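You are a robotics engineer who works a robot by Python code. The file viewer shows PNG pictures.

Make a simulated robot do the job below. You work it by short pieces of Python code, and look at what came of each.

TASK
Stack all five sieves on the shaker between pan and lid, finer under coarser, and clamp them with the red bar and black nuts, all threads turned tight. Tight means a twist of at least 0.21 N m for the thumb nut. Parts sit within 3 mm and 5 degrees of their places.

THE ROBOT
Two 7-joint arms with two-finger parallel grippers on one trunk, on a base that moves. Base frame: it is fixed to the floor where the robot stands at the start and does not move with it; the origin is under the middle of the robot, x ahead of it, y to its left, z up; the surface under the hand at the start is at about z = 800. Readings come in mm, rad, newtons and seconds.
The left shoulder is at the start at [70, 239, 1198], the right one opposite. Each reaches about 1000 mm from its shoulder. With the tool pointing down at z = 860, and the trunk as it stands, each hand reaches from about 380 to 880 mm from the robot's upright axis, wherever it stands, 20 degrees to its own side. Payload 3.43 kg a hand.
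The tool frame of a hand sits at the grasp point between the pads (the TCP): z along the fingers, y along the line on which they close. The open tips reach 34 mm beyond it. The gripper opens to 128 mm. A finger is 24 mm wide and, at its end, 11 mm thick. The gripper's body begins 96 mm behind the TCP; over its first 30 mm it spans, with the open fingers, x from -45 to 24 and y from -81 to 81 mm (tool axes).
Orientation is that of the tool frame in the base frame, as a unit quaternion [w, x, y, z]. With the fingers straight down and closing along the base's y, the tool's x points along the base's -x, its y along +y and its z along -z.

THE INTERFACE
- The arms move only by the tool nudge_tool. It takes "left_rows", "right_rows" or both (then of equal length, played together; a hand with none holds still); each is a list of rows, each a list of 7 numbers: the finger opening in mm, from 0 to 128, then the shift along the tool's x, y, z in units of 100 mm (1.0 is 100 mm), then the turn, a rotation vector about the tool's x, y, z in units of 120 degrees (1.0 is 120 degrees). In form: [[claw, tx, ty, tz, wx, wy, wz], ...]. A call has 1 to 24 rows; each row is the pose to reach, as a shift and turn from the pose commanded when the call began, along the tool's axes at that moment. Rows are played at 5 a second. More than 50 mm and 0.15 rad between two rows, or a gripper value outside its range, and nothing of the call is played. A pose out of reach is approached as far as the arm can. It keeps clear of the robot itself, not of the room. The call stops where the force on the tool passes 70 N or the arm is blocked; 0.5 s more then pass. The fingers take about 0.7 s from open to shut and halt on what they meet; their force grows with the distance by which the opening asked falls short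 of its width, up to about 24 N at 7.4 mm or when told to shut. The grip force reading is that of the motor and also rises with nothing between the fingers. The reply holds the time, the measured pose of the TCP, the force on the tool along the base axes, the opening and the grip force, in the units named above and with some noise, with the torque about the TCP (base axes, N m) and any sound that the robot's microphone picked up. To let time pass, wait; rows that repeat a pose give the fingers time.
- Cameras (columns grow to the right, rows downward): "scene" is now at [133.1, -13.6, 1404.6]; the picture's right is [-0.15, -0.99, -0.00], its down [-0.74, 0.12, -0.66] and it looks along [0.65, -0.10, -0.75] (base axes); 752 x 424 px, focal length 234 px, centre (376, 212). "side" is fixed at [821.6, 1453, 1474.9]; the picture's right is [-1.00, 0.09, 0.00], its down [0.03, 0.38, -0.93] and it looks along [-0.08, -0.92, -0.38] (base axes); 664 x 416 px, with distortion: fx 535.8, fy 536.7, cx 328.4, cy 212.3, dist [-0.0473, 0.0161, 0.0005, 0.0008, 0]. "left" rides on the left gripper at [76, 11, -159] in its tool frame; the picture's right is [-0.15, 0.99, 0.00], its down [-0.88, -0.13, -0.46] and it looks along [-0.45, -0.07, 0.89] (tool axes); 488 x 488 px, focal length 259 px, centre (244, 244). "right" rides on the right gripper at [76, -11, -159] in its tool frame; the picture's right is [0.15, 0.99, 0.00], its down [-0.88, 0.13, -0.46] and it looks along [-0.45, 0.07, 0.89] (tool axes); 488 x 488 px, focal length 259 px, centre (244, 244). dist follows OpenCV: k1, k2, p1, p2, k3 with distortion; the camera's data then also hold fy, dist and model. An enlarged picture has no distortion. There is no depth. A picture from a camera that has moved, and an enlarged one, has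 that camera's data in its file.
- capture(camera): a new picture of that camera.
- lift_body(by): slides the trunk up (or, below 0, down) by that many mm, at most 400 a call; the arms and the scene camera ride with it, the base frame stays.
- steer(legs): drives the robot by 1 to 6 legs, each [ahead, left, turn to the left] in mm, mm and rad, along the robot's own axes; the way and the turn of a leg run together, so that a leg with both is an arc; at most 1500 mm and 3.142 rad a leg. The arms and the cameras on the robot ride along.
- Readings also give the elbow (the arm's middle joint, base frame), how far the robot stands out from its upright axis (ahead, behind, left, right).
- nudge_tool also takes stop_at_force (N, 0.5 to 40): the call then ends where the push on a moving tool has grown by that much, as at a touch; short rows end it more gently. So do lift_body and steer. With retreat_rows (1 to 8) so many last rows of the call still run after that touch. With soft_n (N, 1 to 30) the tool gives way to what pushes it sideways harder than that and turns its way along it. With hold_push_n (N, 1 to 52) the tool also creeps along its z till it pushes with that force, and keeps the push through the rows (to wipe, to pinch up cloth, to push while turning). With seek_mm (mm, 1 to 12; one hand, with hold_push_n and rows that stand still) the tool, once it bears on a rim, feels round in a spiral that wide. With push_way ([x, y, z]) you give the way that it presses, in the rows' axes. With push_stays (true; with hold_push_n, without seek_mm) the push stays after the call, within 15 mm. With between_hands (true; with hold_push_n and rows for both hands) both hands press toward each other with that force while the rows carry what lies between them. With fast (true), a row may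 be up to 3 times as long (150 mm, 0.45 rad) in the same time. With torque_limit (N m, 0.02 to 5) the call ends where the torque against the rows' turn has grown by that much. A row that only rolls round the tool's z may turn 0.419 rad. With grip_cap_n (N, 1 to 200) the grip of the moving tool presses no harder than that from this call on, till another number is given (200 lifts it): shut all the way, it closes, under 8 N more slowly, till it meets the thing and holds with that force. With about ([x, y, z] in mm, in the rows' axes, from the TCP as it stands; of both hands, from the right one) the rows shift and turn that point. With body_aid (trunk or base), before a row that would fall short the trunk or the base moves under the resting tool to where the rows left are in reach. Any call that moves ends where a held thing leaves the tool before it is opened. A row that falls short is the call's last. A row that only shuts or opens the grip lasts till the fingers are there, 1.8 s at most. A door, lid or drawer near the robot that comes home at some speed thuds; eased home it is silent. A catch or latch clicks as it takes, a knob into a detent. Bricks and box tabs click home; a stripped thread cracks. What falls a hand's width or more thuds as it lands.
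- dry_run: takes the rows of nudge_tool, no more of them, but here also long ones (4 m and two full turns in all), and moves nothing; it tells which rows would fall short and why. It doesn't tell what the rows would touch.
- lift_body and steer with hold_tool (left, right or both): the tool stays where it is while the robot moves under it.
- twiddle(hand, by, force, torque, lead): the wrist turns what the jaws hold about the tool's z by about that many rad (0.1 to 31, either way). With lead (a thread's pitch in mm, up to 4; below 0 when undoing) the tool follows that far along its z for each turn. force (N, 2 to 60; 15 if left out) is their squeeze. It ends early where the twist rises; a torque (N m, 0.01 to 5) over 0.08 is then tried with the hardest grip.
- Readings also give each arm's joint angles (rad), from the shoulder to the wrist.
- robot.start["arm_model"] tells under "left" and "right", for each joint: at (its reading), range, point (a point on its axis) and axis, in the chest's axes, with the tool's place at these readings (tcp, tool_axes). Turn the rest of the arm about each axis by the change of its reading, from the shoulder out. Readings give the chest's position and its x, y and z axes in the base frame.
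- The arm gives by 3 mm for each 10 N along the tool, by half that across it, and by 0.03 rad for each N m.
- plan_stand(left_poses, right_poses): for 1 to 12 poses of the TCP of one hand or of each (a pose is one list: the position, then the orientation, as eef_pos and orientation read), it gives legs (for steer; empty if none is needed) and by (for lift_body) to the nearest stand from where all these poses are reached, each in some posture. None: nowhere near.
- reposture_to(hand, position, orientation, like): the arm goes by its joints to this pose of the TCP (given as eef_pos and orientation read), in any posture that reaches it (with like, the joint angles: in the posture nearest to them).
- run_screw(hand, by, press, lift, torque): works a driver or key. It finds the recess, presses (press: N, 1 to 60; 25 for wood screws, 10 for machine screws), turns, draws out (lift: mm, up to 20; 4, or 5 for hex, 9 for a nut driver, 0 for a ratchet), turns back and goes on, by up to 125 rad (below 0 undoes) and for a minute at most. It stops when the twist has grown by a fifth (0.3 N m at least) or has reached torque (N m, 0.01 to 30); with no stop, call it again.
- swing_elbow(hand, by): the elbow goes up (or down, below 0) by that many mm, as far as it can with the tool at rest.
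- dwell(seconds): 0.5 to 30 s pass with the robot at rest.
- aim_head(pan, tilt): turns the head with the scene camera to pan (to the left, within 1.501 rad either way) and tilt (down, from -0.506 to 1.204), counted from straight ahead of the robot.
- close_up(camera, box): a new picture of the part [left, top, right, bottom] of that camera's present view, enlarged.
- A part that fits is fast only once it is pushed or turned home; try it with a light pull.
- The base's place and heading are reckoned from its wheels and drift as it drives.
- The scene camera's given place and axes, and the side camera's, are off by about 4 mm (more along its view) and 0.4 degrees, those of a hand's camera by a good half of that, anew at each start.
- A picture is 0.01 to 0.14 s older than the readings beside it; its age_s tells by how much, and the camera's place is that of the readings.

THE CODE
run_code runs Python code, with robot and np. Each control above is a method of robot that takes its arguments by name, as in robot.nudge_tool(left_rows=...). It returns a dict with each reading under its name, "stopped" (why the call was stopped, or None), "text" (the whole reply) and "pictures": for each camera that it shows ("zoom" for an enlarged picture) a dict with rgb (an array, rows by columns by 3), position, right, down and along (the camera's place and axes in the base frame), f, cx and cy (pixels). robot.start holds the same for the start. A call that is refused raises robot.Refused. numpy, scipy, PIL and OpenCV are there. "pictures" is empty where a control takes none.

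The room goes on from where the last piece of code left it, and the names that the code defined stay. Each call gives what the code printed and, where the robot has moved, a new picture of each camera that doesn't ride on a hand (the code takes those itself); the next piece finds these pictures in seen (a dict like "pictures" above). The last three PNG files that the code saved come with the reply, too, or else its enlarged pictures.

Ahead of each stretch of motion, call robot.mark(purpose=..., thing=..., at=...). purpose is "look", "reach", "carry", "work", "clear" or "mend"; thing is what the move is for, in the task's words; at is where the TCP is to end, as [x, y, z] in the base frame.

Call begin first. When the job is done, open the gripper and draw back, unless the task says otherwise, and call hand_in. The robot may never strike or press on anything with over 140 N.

Request:
begin()

```text
The code runs in /workdir/runs/start0.
clock: 0.0
left_eef_pos: [519.2, 61.8, 1228.7]
left_orientation: [-0.001, -0.001, 1.0, 0.0]
left_contact_force: [0.3, -0.2, 0.0]
left_wrist_torque: [0.0, 0.0, 0.01]
left_grip_width: 127.9
left_finger_force: 0.0
left_joint angles: [1.916, 0.386, -1.29, 1.737, -1.168, 1.902, -1.674]
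left_elbow: [451.8, 370.9, 1342.6]
right_eef_pos: [477.9, -349.4, 1240.1]
right_orientation: [0.0, 0.001, 1.0, 0.0]
right_contact_force: [1.3, 0.3, 0.3]
right_wrist_torque: [0.01, -0.02, -0.01]
right_grip_width: 128.0
right_finger_force: 0.1
right_joint angles: [-0.295, 2.356, 0.572, 1.902, -0.82, 1.464, -2.503]
right_elbow: [189.0, -531.8, 1492.2]
trunk travel left (down, up): [-678.0, 262.0]
robot x, y, heading: [0.6, 1.7, -0.0]
stands out: [567.0, 299.0, 444.0, 620.0]
chest position: [4.2, -1.1, 1198.2]
chest axes: [[1.0, 0.0, -0.0036], [0.0, 1.0, 0.001], [0.0036, -0.001, 1.0]]
head pan, tilt: [-0.155, 0.848]
at 0 s; pictures: scene, side
```

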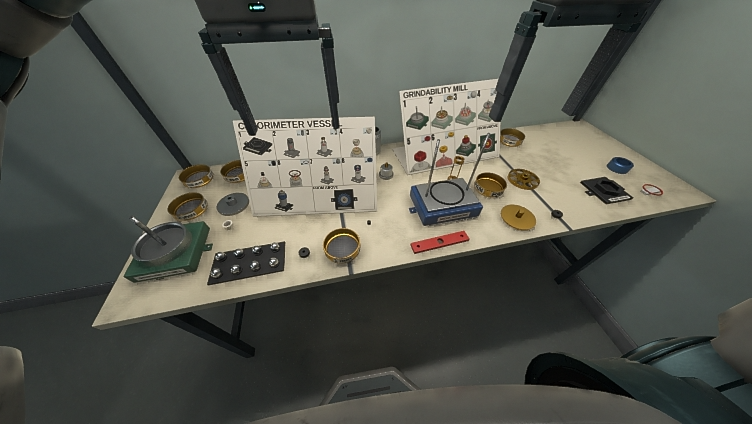

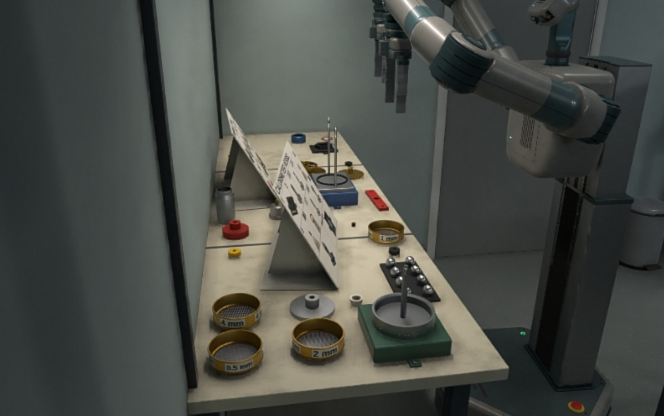

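```python
from PIL import Image
import json
def save(p,name,scale=1):
    im=Image.fromarray(np.asarray(p['rgb']).astype(np.uint8))
    if scale!=1: im=im.resize((int(im.width*scale),int(im.height*scale)),Image.LANCZOS)
    im.save(name)
print(robot.start.keys())
for k,v in robot.start['pictures'].items():
    print(k,{a:b for a,b in v.items() if a!='rgb'})
print(robot.start['arm_model'])
r=robot.close_up(camera='scene',box=[390,120,590,270])
print(r['text']); z1=r['pictures']['zoom']; print({a:b for a,b in z1.items() if a!='rgb'}, z1['rgb'].shape)
save(z1,'a.png')
r=robot.close_up(camera='scene',box=[110,140,320,300]); z2=r['pictures']['zoom'];save(z2,'b.png')
r=robot.close_up(camera='side',box=[190,260,390,400]); z3=r['pictures']['zoom'];save(z3,'c.png')
```

```text
dict_keys(['stopped', 'text', 'clock', 'left_eef_pos', 'left_orientation', 'left_contact_force', 'left_wrist_torque', 'left_grip_width', 'left_finger_force', 'left_joint angles', 'left_elbow', 'right_eef_pos', 'right_orientation', 'right_contact_force', 'right_wrist_torque', 'right_grip_width', 'right_finger_force', 'right_joint angles', 'right_elbow', 'trunk travel left (down, up)', 'robot x, y, heading', 'stands out', 'chest position', 'chest axes', 'head pan, tilt', 'pictures', 'arm_model'])
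scene {'position': array([ 133.1,  -13.6, 1404.6]), 'right': array([-1.549e-01, -9.879e-01, -4.000e-04]), 'down': array([-0.743 ,  0.1168, -0.659 ]), 'along': array([ 0.6511, -0.1018, -0.7522]), 'f': 233.8, 'cx': 376.0, 'cy': 212.0, 'age_s': 0.045}
right {'position': array([ 401. , -361.5, 1402.3]), 'right': array([-0.1468,  0.9892,  0.0018]), 'down': array([0.881 , 0.1299, 0.4549]), 'along': array([ 0.4498,  0.0683, -0.8906]), 'f': 258.7, 'cx': 244.0, 'cy': 244.0, 'age_s': 0.043}
left {'position': array([ 442. ,   72.4, 1389.3]), 'right': array([1.456e-01, 9.893e-01, 6.000e-04]), 'down': array([ 0.8808, -0.13  ,  0.4553]), 'along': array([ 0.4506, -0.0657, -0.8903]), 'f': 258.7, 'cx': 244.0, 'cy': 244.0, 'age_s': 0.042}
side {'position': array([ 821.6, 1453. , 1474.9]), 'right': array([-0.996 ,  0.0888,  0.    ]), 'down': array([ 0.0335,  0.3762, -0.9259]), 'along': array([-0.0822, -0.9223, -0.3777]), 'f': 535.8, 'cx': 328.4, 'cy': 212.3, 'fy': 536.7, 'dist': array([-0.0473,  0.0161,  0.0005,  0.0008,  0.    ]), 'model': 'radial', 'age_s': 0.092}
{'left': {'at': [1.9162, 0.38572, -1.28893, 1.7373, -1.16815, 1.90311, -1.67412], 'range': [[-1.15192, 2.96706], [-0.40143, 2.56563], [-2.56563, 2.56563], [0.03491, 2.51327], [-2.86234, 2.86234], [-2.00713, 2.00713], [-3.00197, 3.00197]], 'point': [[65.7, 164.5, 0.4], [65.7, 240.6, 0.4], [177.6, 289.0, 41.0], [446.7, 372.9, 148.5], [486.5, 278.9, 196.1], [508.6, 63.9, 271.2], [509.0, 63.8, 216.2]], 'axis': [[0.0, -1.0, 0.001], [-0.3419, 0.0009, 0.9397], [-0.8707, -0.3765, -0.3164], [0.4267, -0.2585, -0.8666], [-0.0967, 0.9397, -0.328], [0.9945, 0.1046, 0.0063], [-0.0064, 0.0012, 1.0]], 'slides': [False, False, False, False, False, False, False], 'tcp': [510.1, 63.6, 35.2], 'tool_axes': [[-1.0, -0.0013, -0.0064], [-0.0013, 1.0,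 -0.0012], [0.0064, -0.0012, -1.0]]}, 'right': {'at': [-0.29444, 2.35654, 0.57212, 1.90293, -0.82013, 1.46363, -2.50333], 'range': [[-1.15192, 2.96706], [-0.40143, 2.56563], [-2.56563, 2.56563], [0.03491, 2.51327], [-2.86234, 2.86234], [-2.00713, 2.00713], [-3.00197, 3.00197]], 'point': [[65.7, -162.1, 0.8], [65.7, -238.3, 0.8], [91.8, -329.0, 88.0], [182.5, -528.3, 295.5], [284.6, -482.2, 306.7], [467.5, -346.6, 283.2], [467.8, -346.7, 228.2]], 'axis': [[0.0, -1.0, 0.001], [-0.958, 0.0003, 0.2868], [0.2029, -0.7062, 0.6783], [-0.3483, 0.5954, 0.724], [0.7991, 0.5924, -0.1028], [-0.5959, 0.803, -0.0049], [0.0063, -0.0014, -1.0]], 'slides': [False, False, False, False, False, False, False], 'tcp': [468.9, -346.9, 47.2], 'tool_axes': [[-1.0, -0.0002, -0.0063], [-0.0002, 1.0, -0.0014], [0.0063, -0.0014, -1.0]]}}
2.83 times; it has an f, cx and cy of its own
{'position': array([ 133.1,  -13.6, 1404.6]), 'right': array([-1.549e-01, -9.879e-01, -4.000e-04]), 'down': array([-0.743 ,  0.1168, -0.659 ]), 'along': array([ 0.6511, -0.1018, -0.7522]), 'f': 661.0, 'cx': 53.8, 'cy': 260.1, 'age_s': 0.045} (424, 752, 3)
at 0 s; pictures: a.png, b.png, c.png
```

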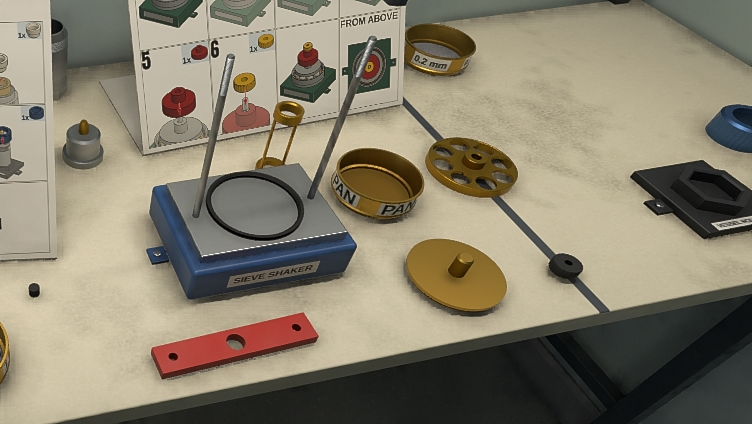

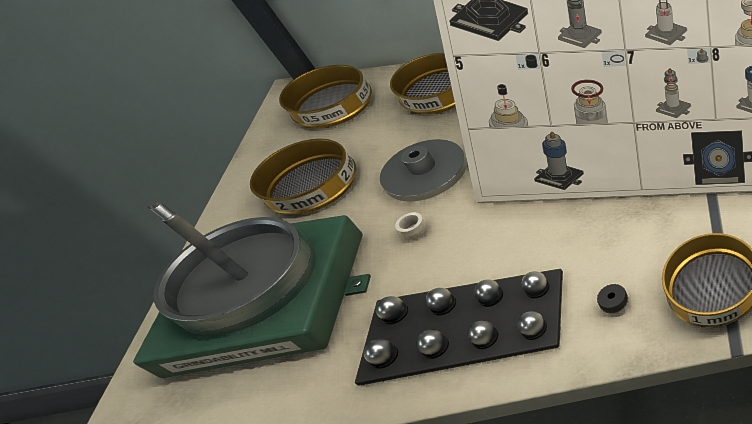

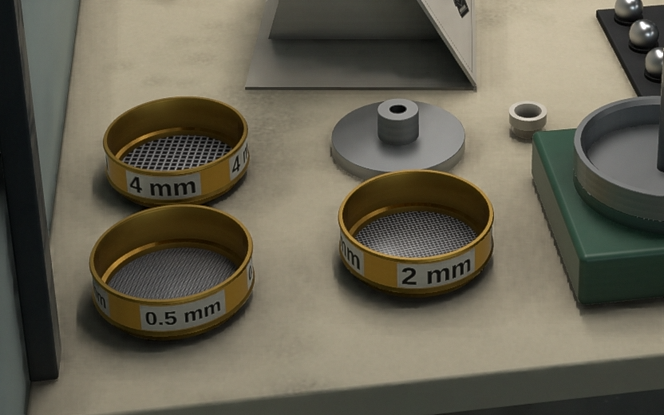

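```python
S0=robot.start['pictures']
save(S0['right'],'a.png',2); save(S0['left'],'b.png',2)
r=robot.close_up(camera='side',box=[270,105,420,225]); z4=r['pictures']['zoom'];save(z4,'c.png',1.5)
```

```text
at 0 s; pictures: a.png, b.png, c.png
```

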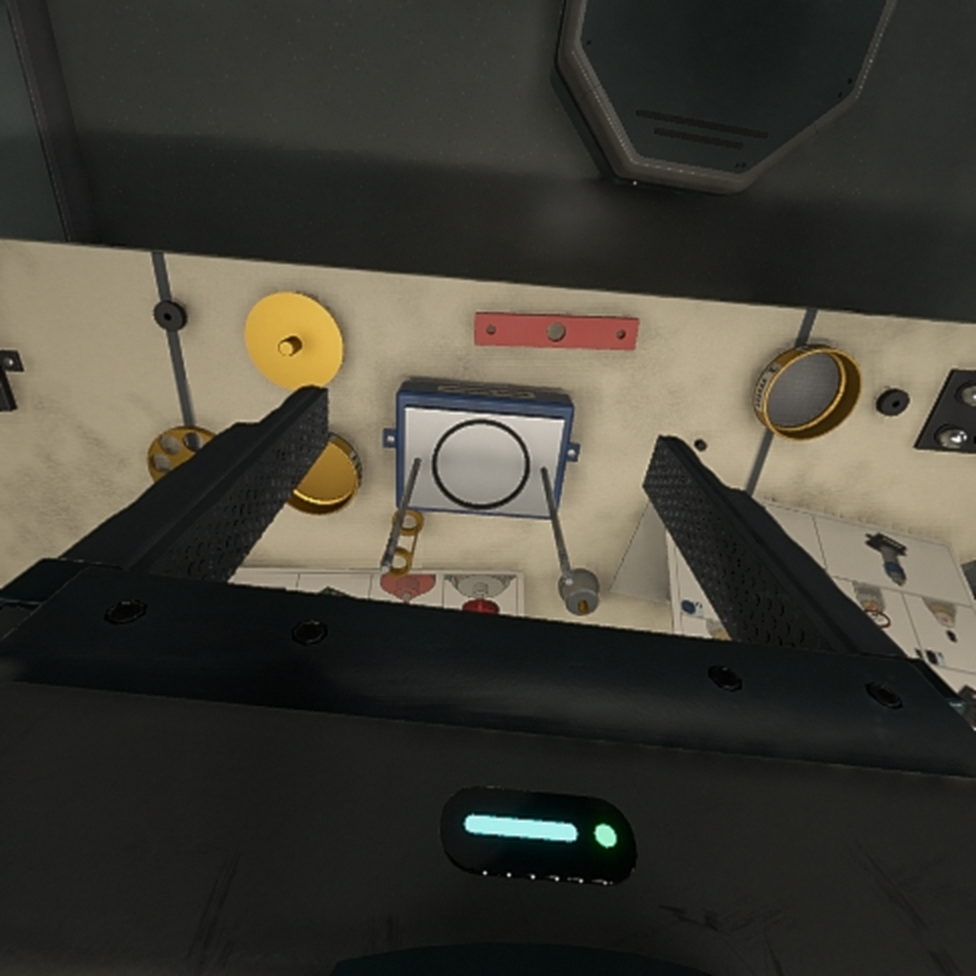

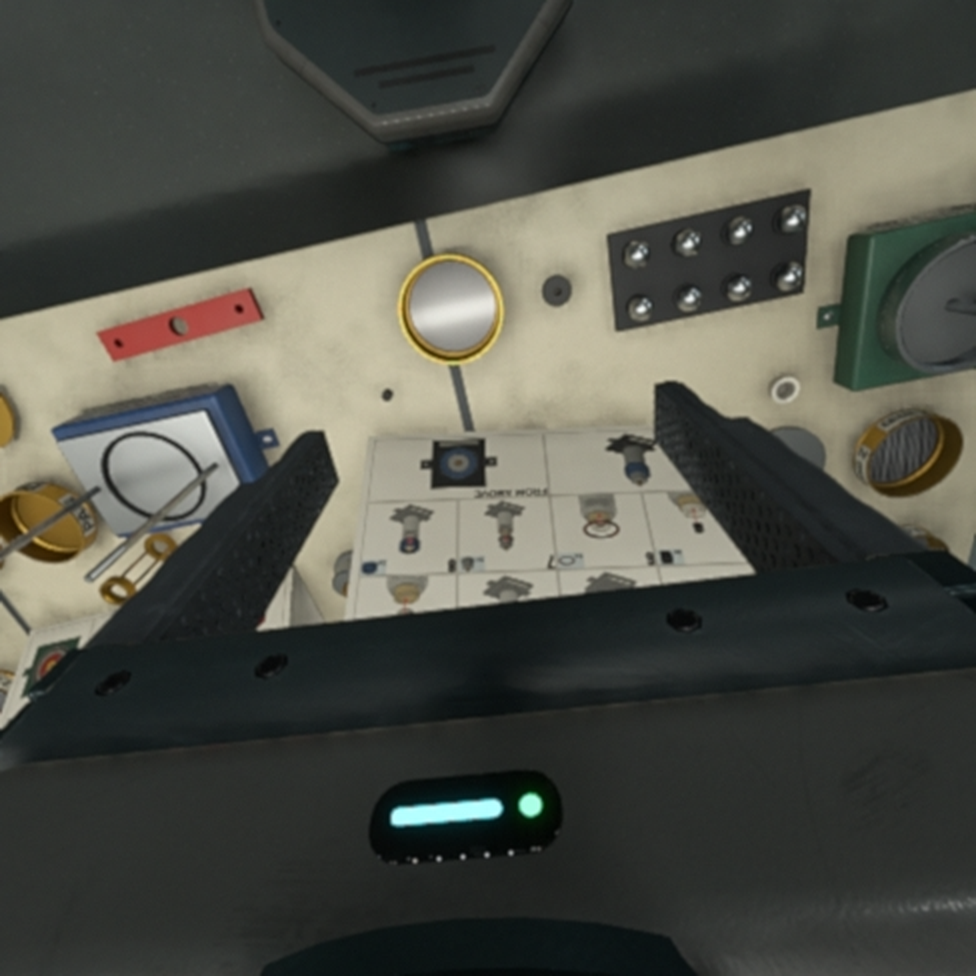

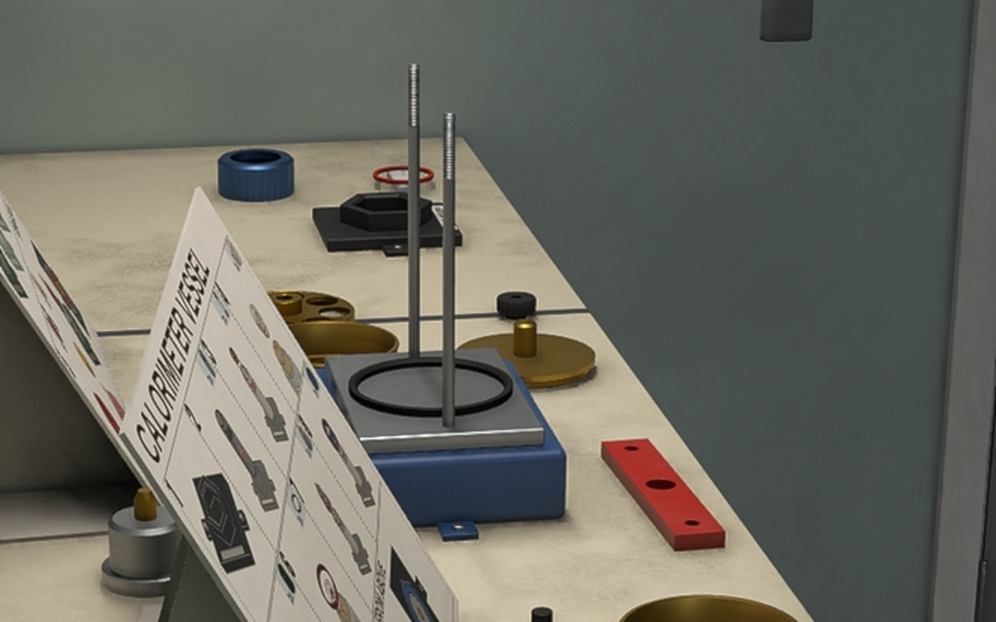

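```python
import cv2
from scipy.spatial.transform import Rotation as Rot
from scipy.optimize import least_squares
def ray(p,u,v):
    d=np.array(p['along'])+np.array(p['right'])*(u-p['cx'])/p['f']+np.array(p['down'])*(v-p['cy'])/p.get('fy',p['f'])
    return np.array(p['position'],float),d/np.linalg.norm(d)
def onz(p,u,v,z):
    o,d=ray(p,u,v); return o+d*(z-o[2])/d[2]
def proj(p,X):
    X=np.atleast_2d(X)-np.array(p['position'])
    z=X@np.array(p['along'])
    return np.stack([p['cx']+p['f']*(X@np.array(p['right']))/z,p['cy']+p.get('fy',p['f'])*(X@np.array(p['down']))/z],1)
def tri(obs):
    A=np.zeros((3,3));b=np.zeros(3);rs=[]
    for p,u,v in obs:
        o,d=ray(p,u,v);M=np.eye(3)-np.outer(d,d);A+=M;b+=M@o;rs.append((o,M))
    X=np.linalg.solve(A,b)
    return X,[round(float(np.linalg.norm(M@(X-o))),1) for o,M in rs]
def zoom(cam,box):
    return robot.close_up(camera=cam,box=[float(b) for b in box])['pictures']['zoom']
np.set_printoptions(precision=2,suppress=True,linewidth=150)
zr=zoom('right',[180,145,330,295]); save(zr,'a.png',2)
zl=zoom('left',[0,140,160,300]); save(zl,'b.png',2)
zs=zoom('scene',[400,125,500,260]); save(zs,'c.png',2)
for z in (zr,zl,zs): print(z['rgb'].shape,z['f'],z['cx'],z['cy'])
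```

```text
(488, 488, 3) 841.5 208.2 322.1
(488, 488, 3) 788.9 744.2 317.2
(424, 752, 3) 734.4 143.6 273.2
at 0 s; pictures: a.png, b.png, c.png
```

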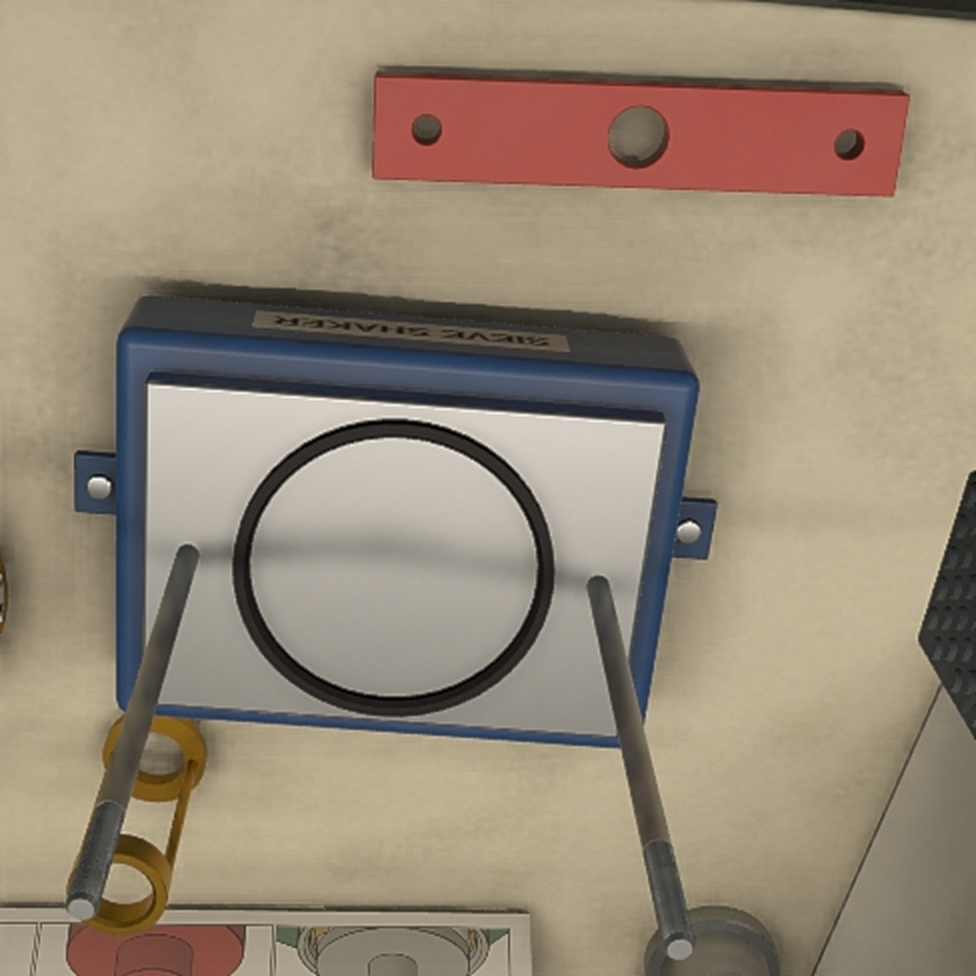

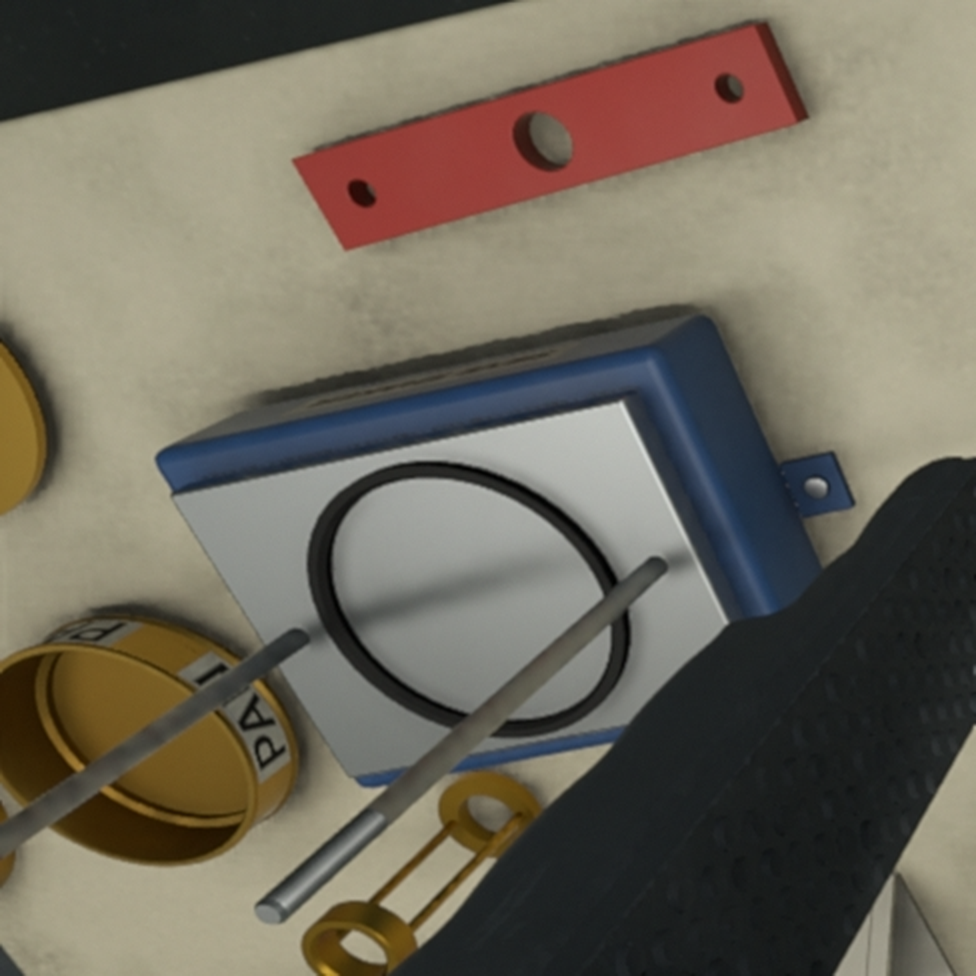

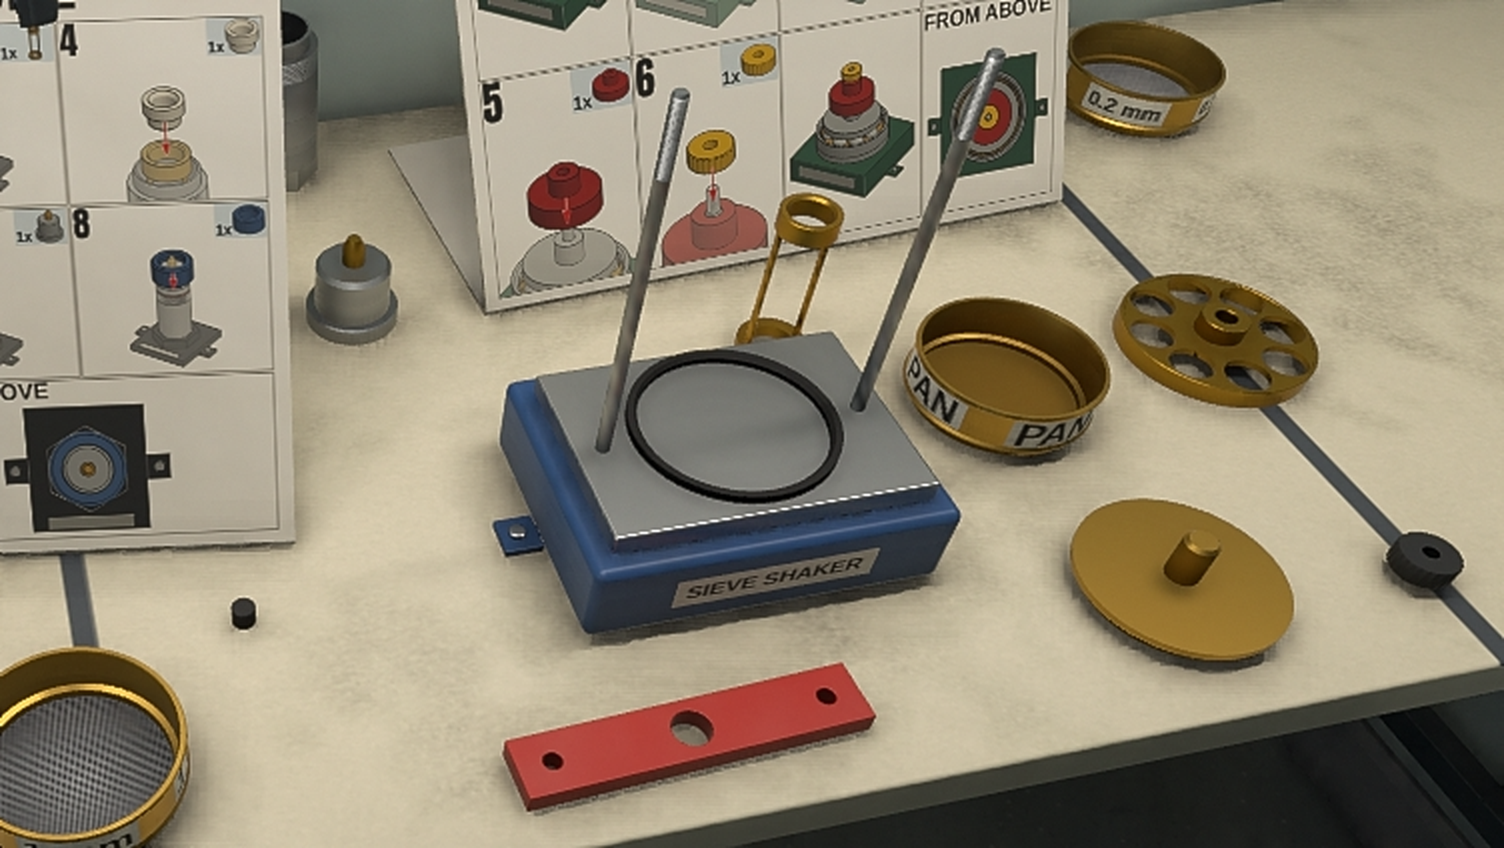

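```python
P={'rodLtop':[(680,949),(270,912),(680,93),(449,114)],
'rodRtop':[(80,908),None,(996,52),(414,65)],
'rodLbase':[(597,584),(657,565),(603,448),(448,425)],
'rodRbase':[(189,553),(298,637),(858,406),(414,356)],
'hL':[(849,144),(729,87),(552,761),(692,522)],
'hC':[(638,136),(543,140),(691,728),(660,484)],
'hR':[(426,129),(362,193),(826,695),(631,448)],
'bFR':[(375,73),(293,159),(875,714),(648,439)],
'bBR':[(373,177),(346,250),(841,663),(601,441)],
'bFL':[(909,95),(755,24),(527,797),(724,531)],
'bBL':[(894,196),(796,122),(504,742),(675,534)],
'pFR':[(148,382),(173,495),(938,484),(497,349)],
'pFL':[(664,423),(624,401),(616,540),(543,429)],
'scrL':[(688,531),(816,487),(517,531),(458,526)]}
cams=[(zr,2),(zl,2),(zs,2),(z4,1.5)]
X={}
for k,v in P.items():
    obs=[(c,u[0]/s,u[1]/s) for (c,s),u in zip(cams,v) if u]
    X[k],e=tri(obs); print(k,X[k],e, tri(obs[:2])[0])
```

```text
rodLtop [ 641.08 -260.49 1071.67] [0.1, 5.8, 3.1, 4.4] [ 636.82 -261.3  1073.46]
rodRtop [ 653.2  -404.62 1071.12] [2.5, 2.0, 2.5] [ 654.23 -405.07 1068.45]
rodLbase [ 640.4  -261.11  864.7 ] [0.7, 5.4, 2.6, 4.4] [ 636.18 -261.33  867.55]
rodRbase [ 649.31 -404.39  865.54] [1.0, 6.0, 2.6, 5.2] [ 644.33 -403.41  869.1 ]
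hL [ 487.9  -198.24  816.09] [1.3, 5.0, 3.1, 4.1] [ 484.86 -199.19  816.66]
hC [ 495.97 -269.68  815.6 ] [1.4, 5.5, 3.3, 4.6] [ 492.58 -270.5   816.37]
hR [ 504.11 -341.23  815.71] [1.3, 5.7, 3.3, 4.5] [ 500.65 -341.85  816.64]
bFR [ 489.24 -360.4   815.27] [1.9, 5.4, 3.7, 4.1] [ 485.77 -361.38  815.27]
bBR [ 522.47 -356.87  815.29] [1.1, 5.7, 3.1, 4.8] [ 519.06 -357.4   816.31]
bFL [ 469.92 -181.97  815.89] [2.0, 5.4, 4.0, 4.2] [ 466.51 -183.28  816.  ]
bBL [ 502.4  -178.74  816.01] [0.9, 5.1, 3.0, 4.2] [ 499.32 -179.7   817.94]
pFR [ 589.44 -422.45  863.93] [0.6, 5.7, 3.1, 3.9] [ 585.69 -422.32  866.33]
pFL [ 578.94 -249.51  863.79] [0.9, 5.0, 2.8, 4.5] [ 575.63 -250.18  865.01]
scrL [ 637.73 -221.02  809.54] [0.9, 5.7, 2.6, 4.3] [ 633.23 -221.36  813.56]
at 0 s; pictures: none, as the robot has not moved
```

```python
g1=zoom('side',[330,0,520,125]); save(g1,'a.png',1.5)
g2=zoom('scene',[150,0,420,150]); save(g2,'b.png',1.5)
g3=zoom('scene',[440,0,710,150]); save(g3,'c.png',1.5)
```

```text
at 0 s; pictures: a.png, b.png, c.png
```

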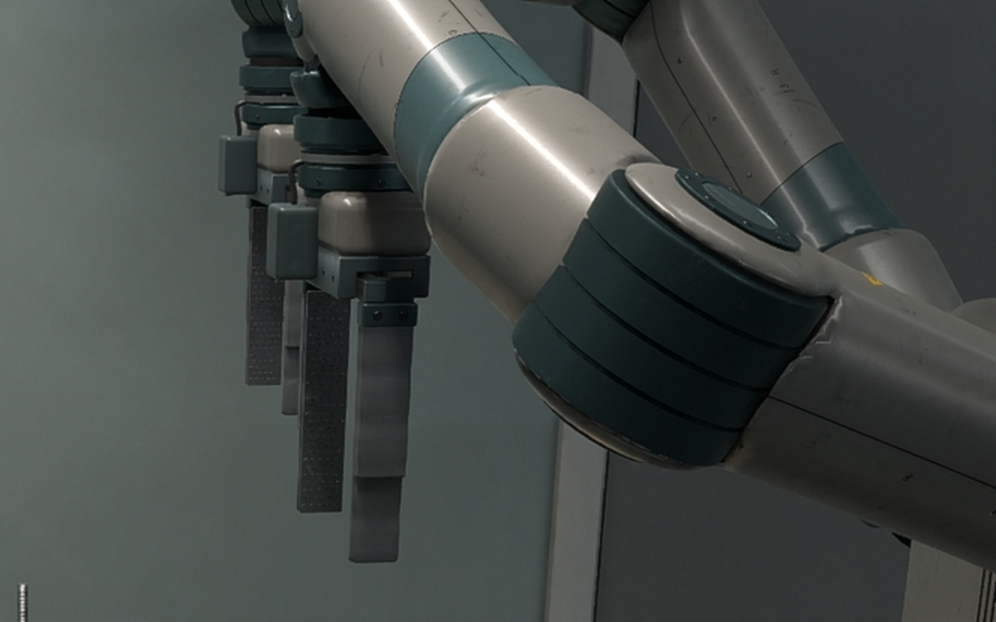

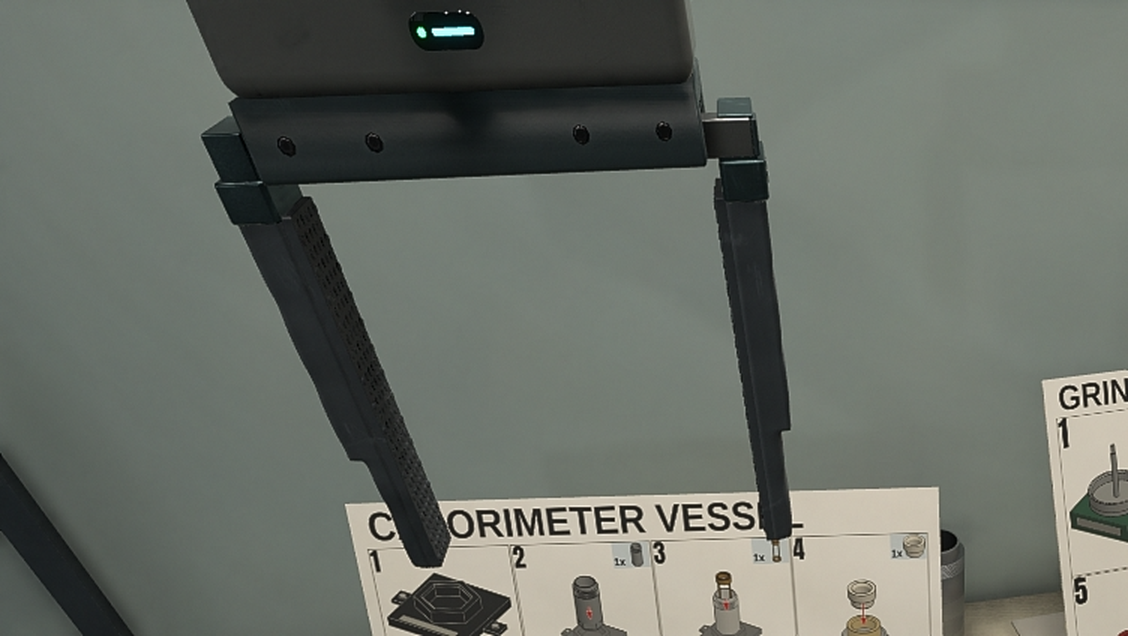

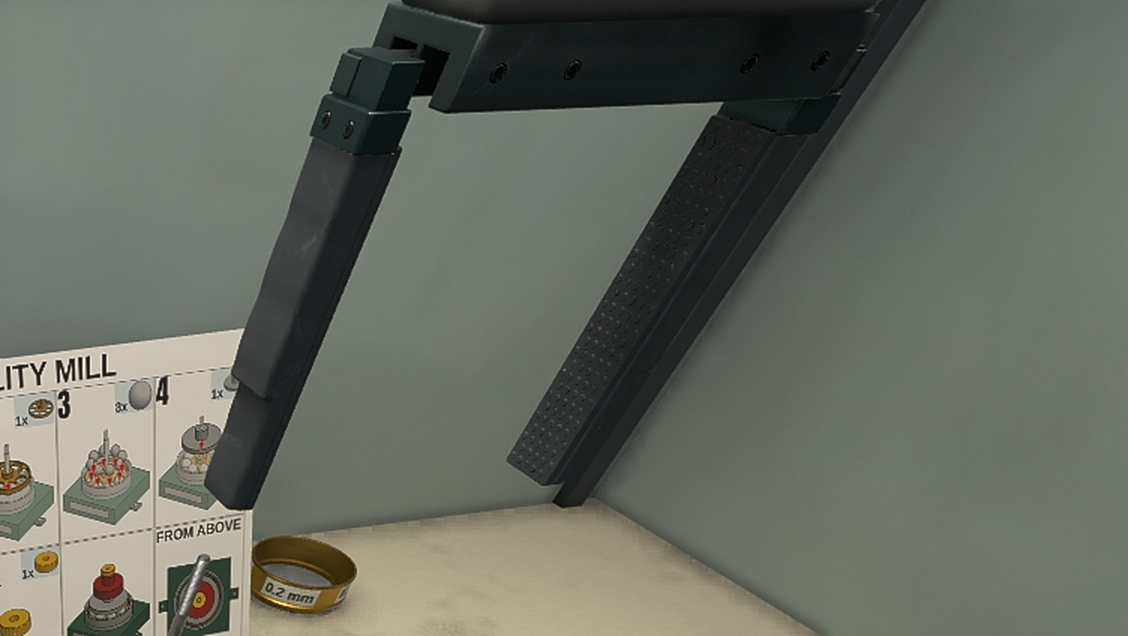

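```python
zr2=zoom('right',[60,135,190,265]); save(zr2,'a.png',2)
zl2=zoom('left',[190,110,300,220]); save(zl2,'b.png',2)
zr3=zoom('right',[360,150,470,260]); save(zr3,'c.png',2)
```

```text
at 0 s; pictures: a.png, b.png, c.png
```

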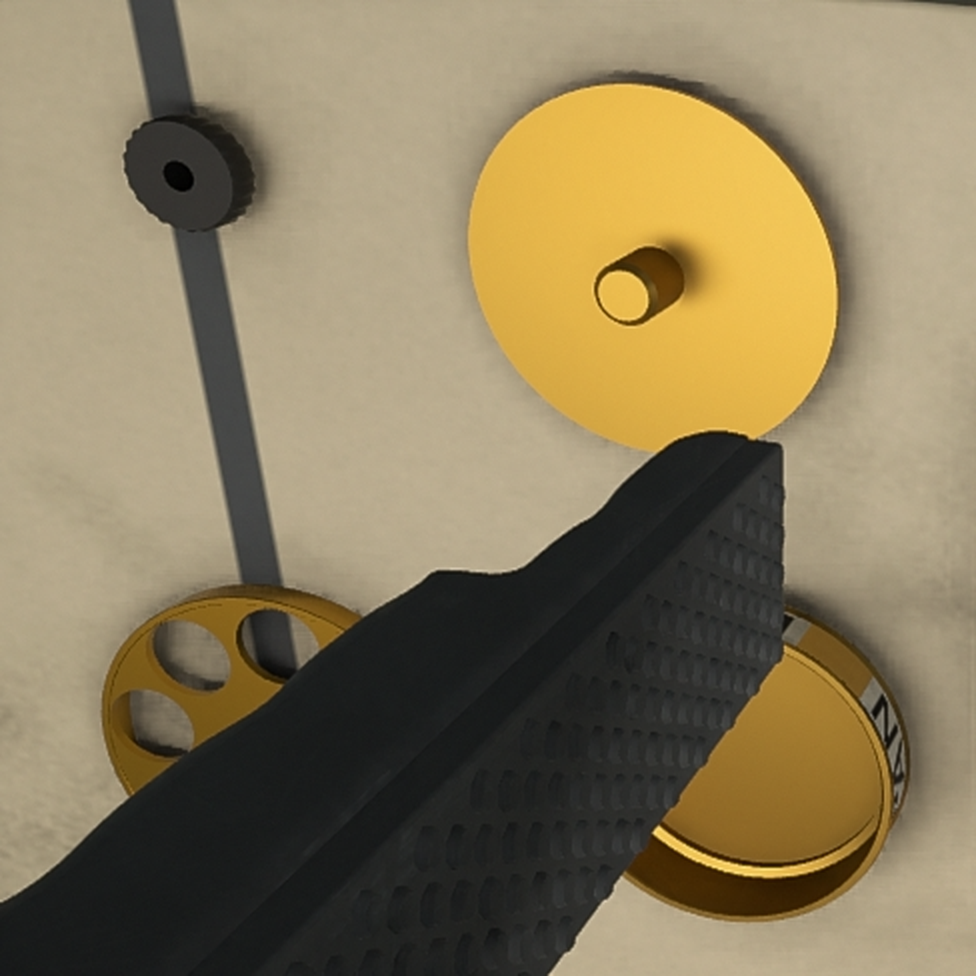

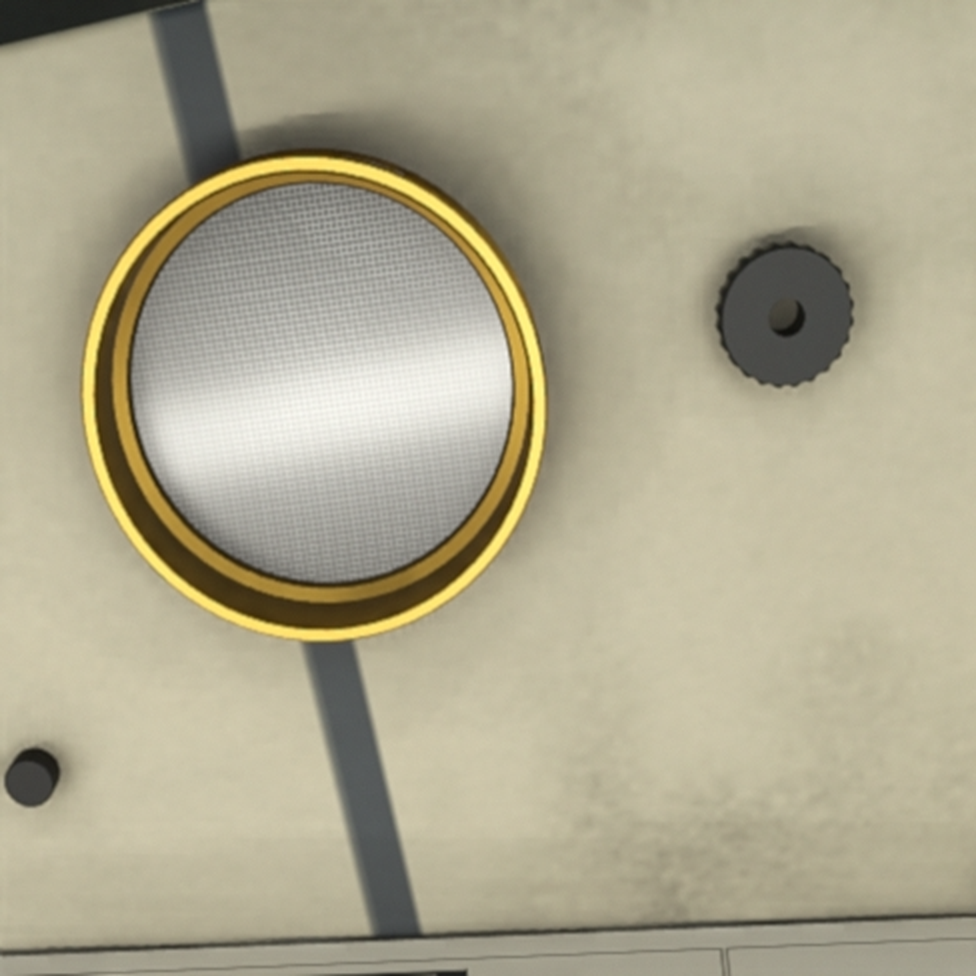

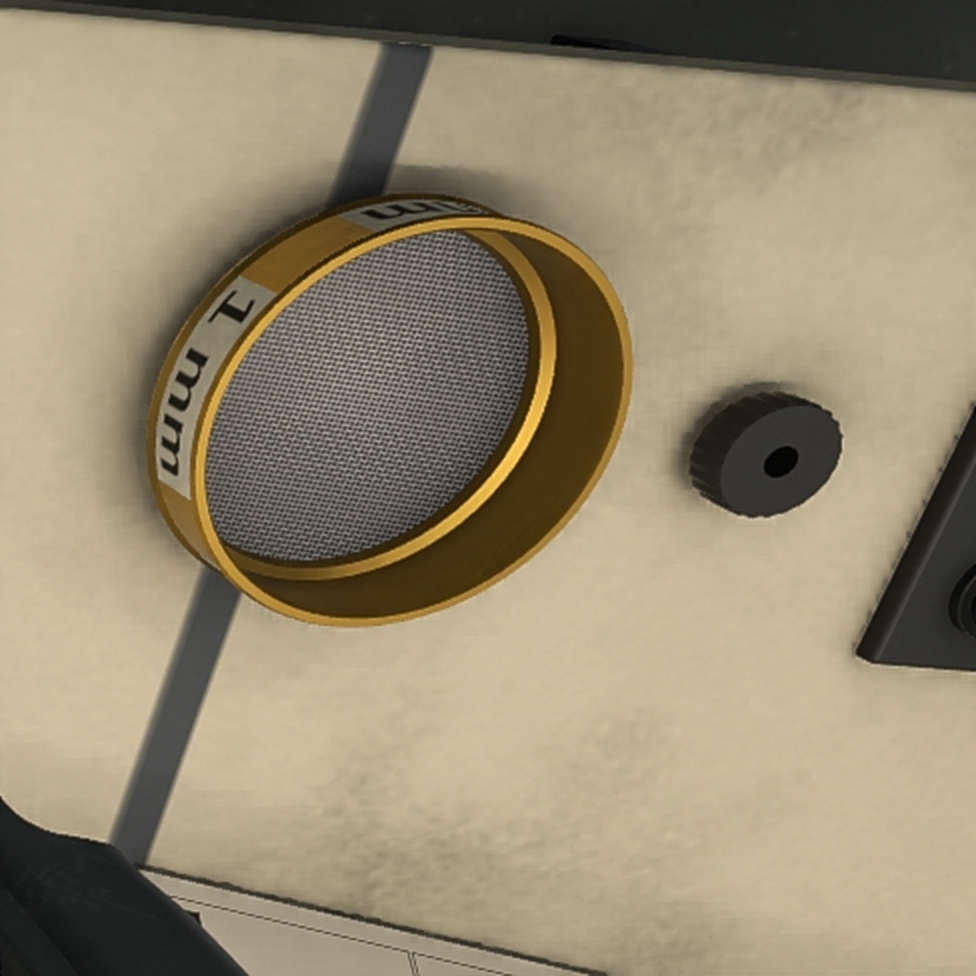

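```python
zd2=zoom('side',[200,312,310,381]); save(zd2,'a.png',2)
zd3=zoom('side',[335,205,445,274]); save(zd3,'b.png',2)
zs2=zoom('scene',[465,165,590,236]); save(zs2,'c.png',2)
```

```text
at 0 s; pictures: a.png, b.png, c.png
```

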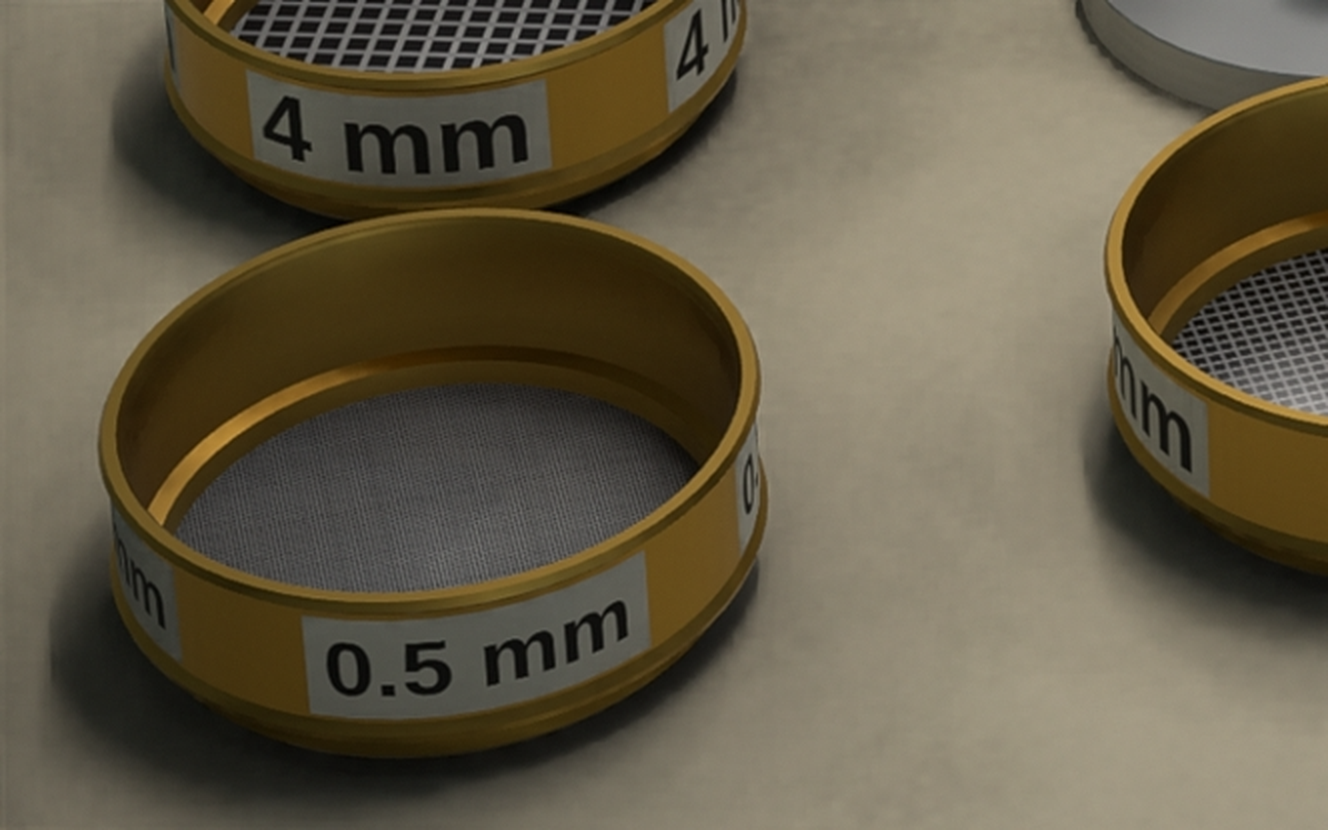

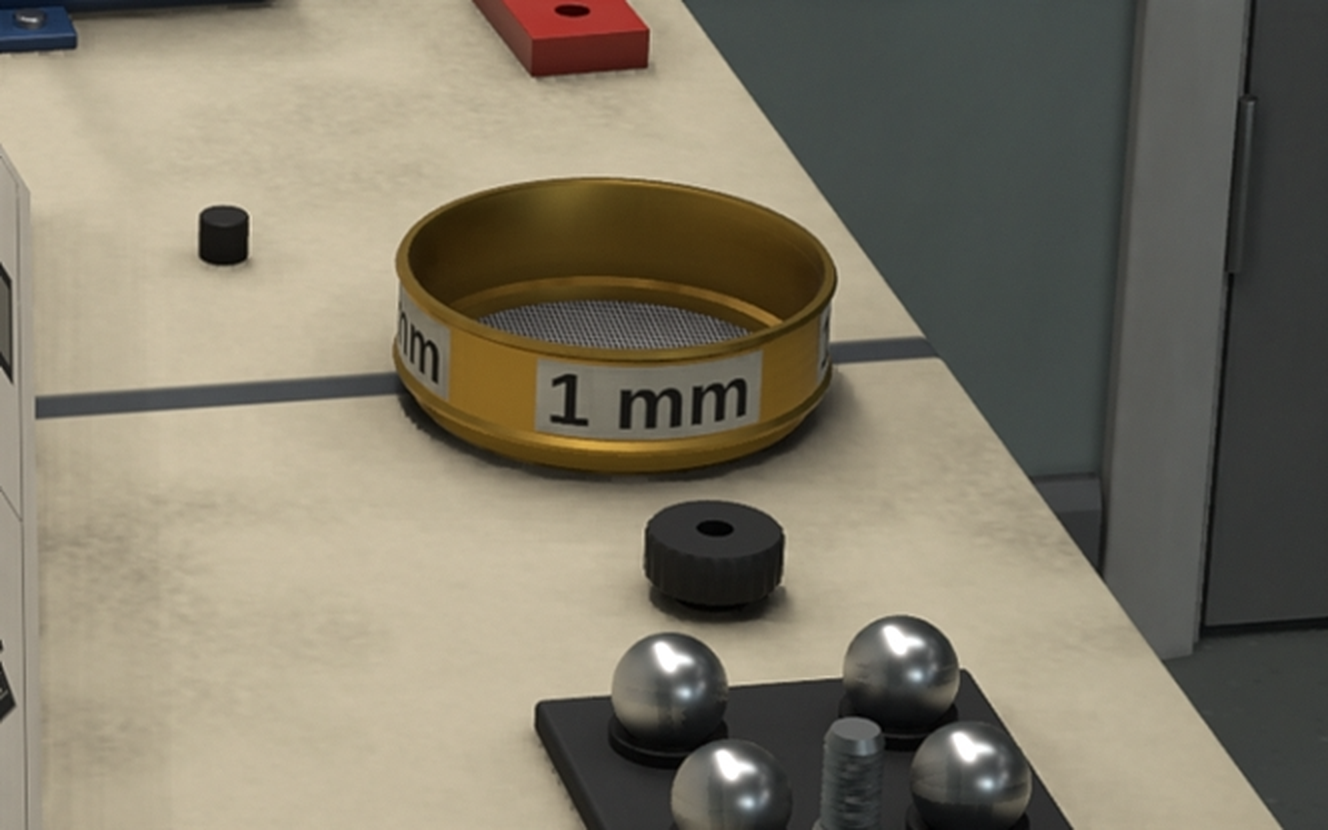

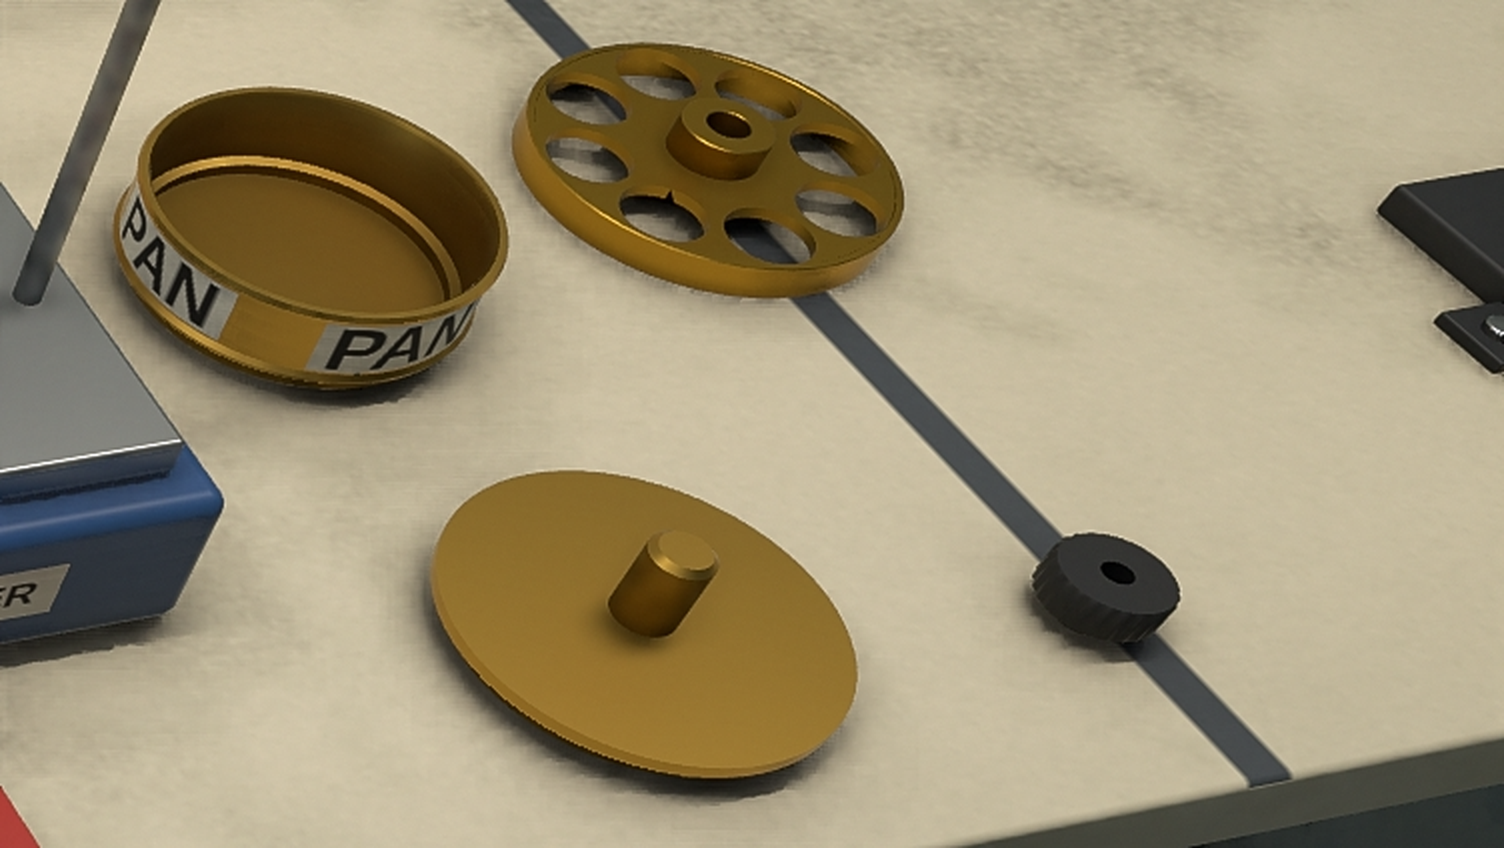

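```python
def Rq(q): return Rot.from_quat([q[1],q[2],q[3],q[0]]).as_matrix()
def qR(R):
    q=Rot.from_matrix(R).as_quat(); return [q[3],q[0],q[1],q[2]]
r=robot.capture(camera='right'); print(r.keys()); print(r['text'])
for h in ('right','left'):
  for i in range(3):
    r=robot.capture(camera=h); p=r['pictures'][h]
    print(p['position'],np.round(np.array([p['right'],p['down'],p['along']]),4).tolist())
print(robot.start['right_orientation'],robot.start['right_eef_pos'])
def draw(p,pts_list,name,scale=2,col=(255,0,0),lines=False):
    im=np.array(Image.fromarray(np.asarray(p['rgb']).astype(np.uint8)).resize((int(p['rgb'].shape[1]*scale),int(p['rgb'].shape[0]*scale)),Image.LANCZOS))
    cols=[(255,0,0),(0,255,0),(0,200,255),(255,0,255),(255,255,0),(255,255,255)]
    for i,pts in enumerate(pts_list):
        uv=proj(p,pts)*scale-0.5
        for a in uv:
            if np.all(np.abs(a)<5000): cv2.circle(im,(int(round(a[0]*16)),int(round(a[1]*16))),20,cols[i%6],-1,cv2.LINE_AA,4)
    if name: Image.fromarray(im).save(name)
    return im
ims=[];FZ={}
for h,boxes in (('right',[[110,170,190,250],[300,200,380,280]]),('left',[[110,195,190,275],[305,170,385,250]])):
    R=Rq(robot.start[h+'_orientation']);t=np.array(robot.start[h+'_eef_pos'])
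    row=[]
    for j,b in enumerate(boxes):
        z=zoom(h,b); FZ[h,j]=z
        z2_=dict(z); z2_['rgb']=(255*(z['rgb']/255.)**0.55).astype(np.uint8)
        pts=np.array([[x,y,zz] for x in(-12,12) for y in(-64,64) for zz in (34,24,14,4,-6,-16)])@R.T+t
        row.append(draw(z2_,[pts],None,1.5))
    ims.append(np.hstack(row))
Image.fromarray(ims[0]).save('a.png');Image.fromarray(ims[1]).save('b.png')
```

```text
dict_keys(['stopped', 'text', 'taken', 'pictures'])
taken
[ 401.  -361.5 1402.3] [[-0.1468, 0.9892, 0.0018], [0.881, 0.1299, 0.4549], [0.4498, 0.0683, -0.8906]]
[ 401.  -361.5 1402.3] [[-0.1468, 0.9892, 0.0018], [0.881, 0.1299, 0.4549], [0.4498, 0.0683, -0.8906]]
[ 401.  -361.5 1402.3] [[-0.1468, 0.9892, 0.0018], [0.881, 0.1299, 0.4549], [0.4498, 0.0683, -0.8906]]
[ 442.    72.4 1389.3] [[0.1456, 0.9893, 0.0006], [0.8808, -0.13, 0.4553], [0.4506, -0.0657, -0.8903]]
[ 442.    72.4 1389.3] [[0.1456, 0.9893, 0.0006], [0.8808, -0.13, 0.4553], [0.4506, -0.0657, -0.8903]]
[ 442.    72.4 1389.3] [[0.1456, 0.9893, 0.0006], [0.8808, -0.13, 0.4553], [0.4506, -0.0657, -0.8903]]
[0.0, 0.001, 1.0, 0.0] [477.9, -349.4, 1240.1]
at 0 s; pictures: a.png, b.png
```

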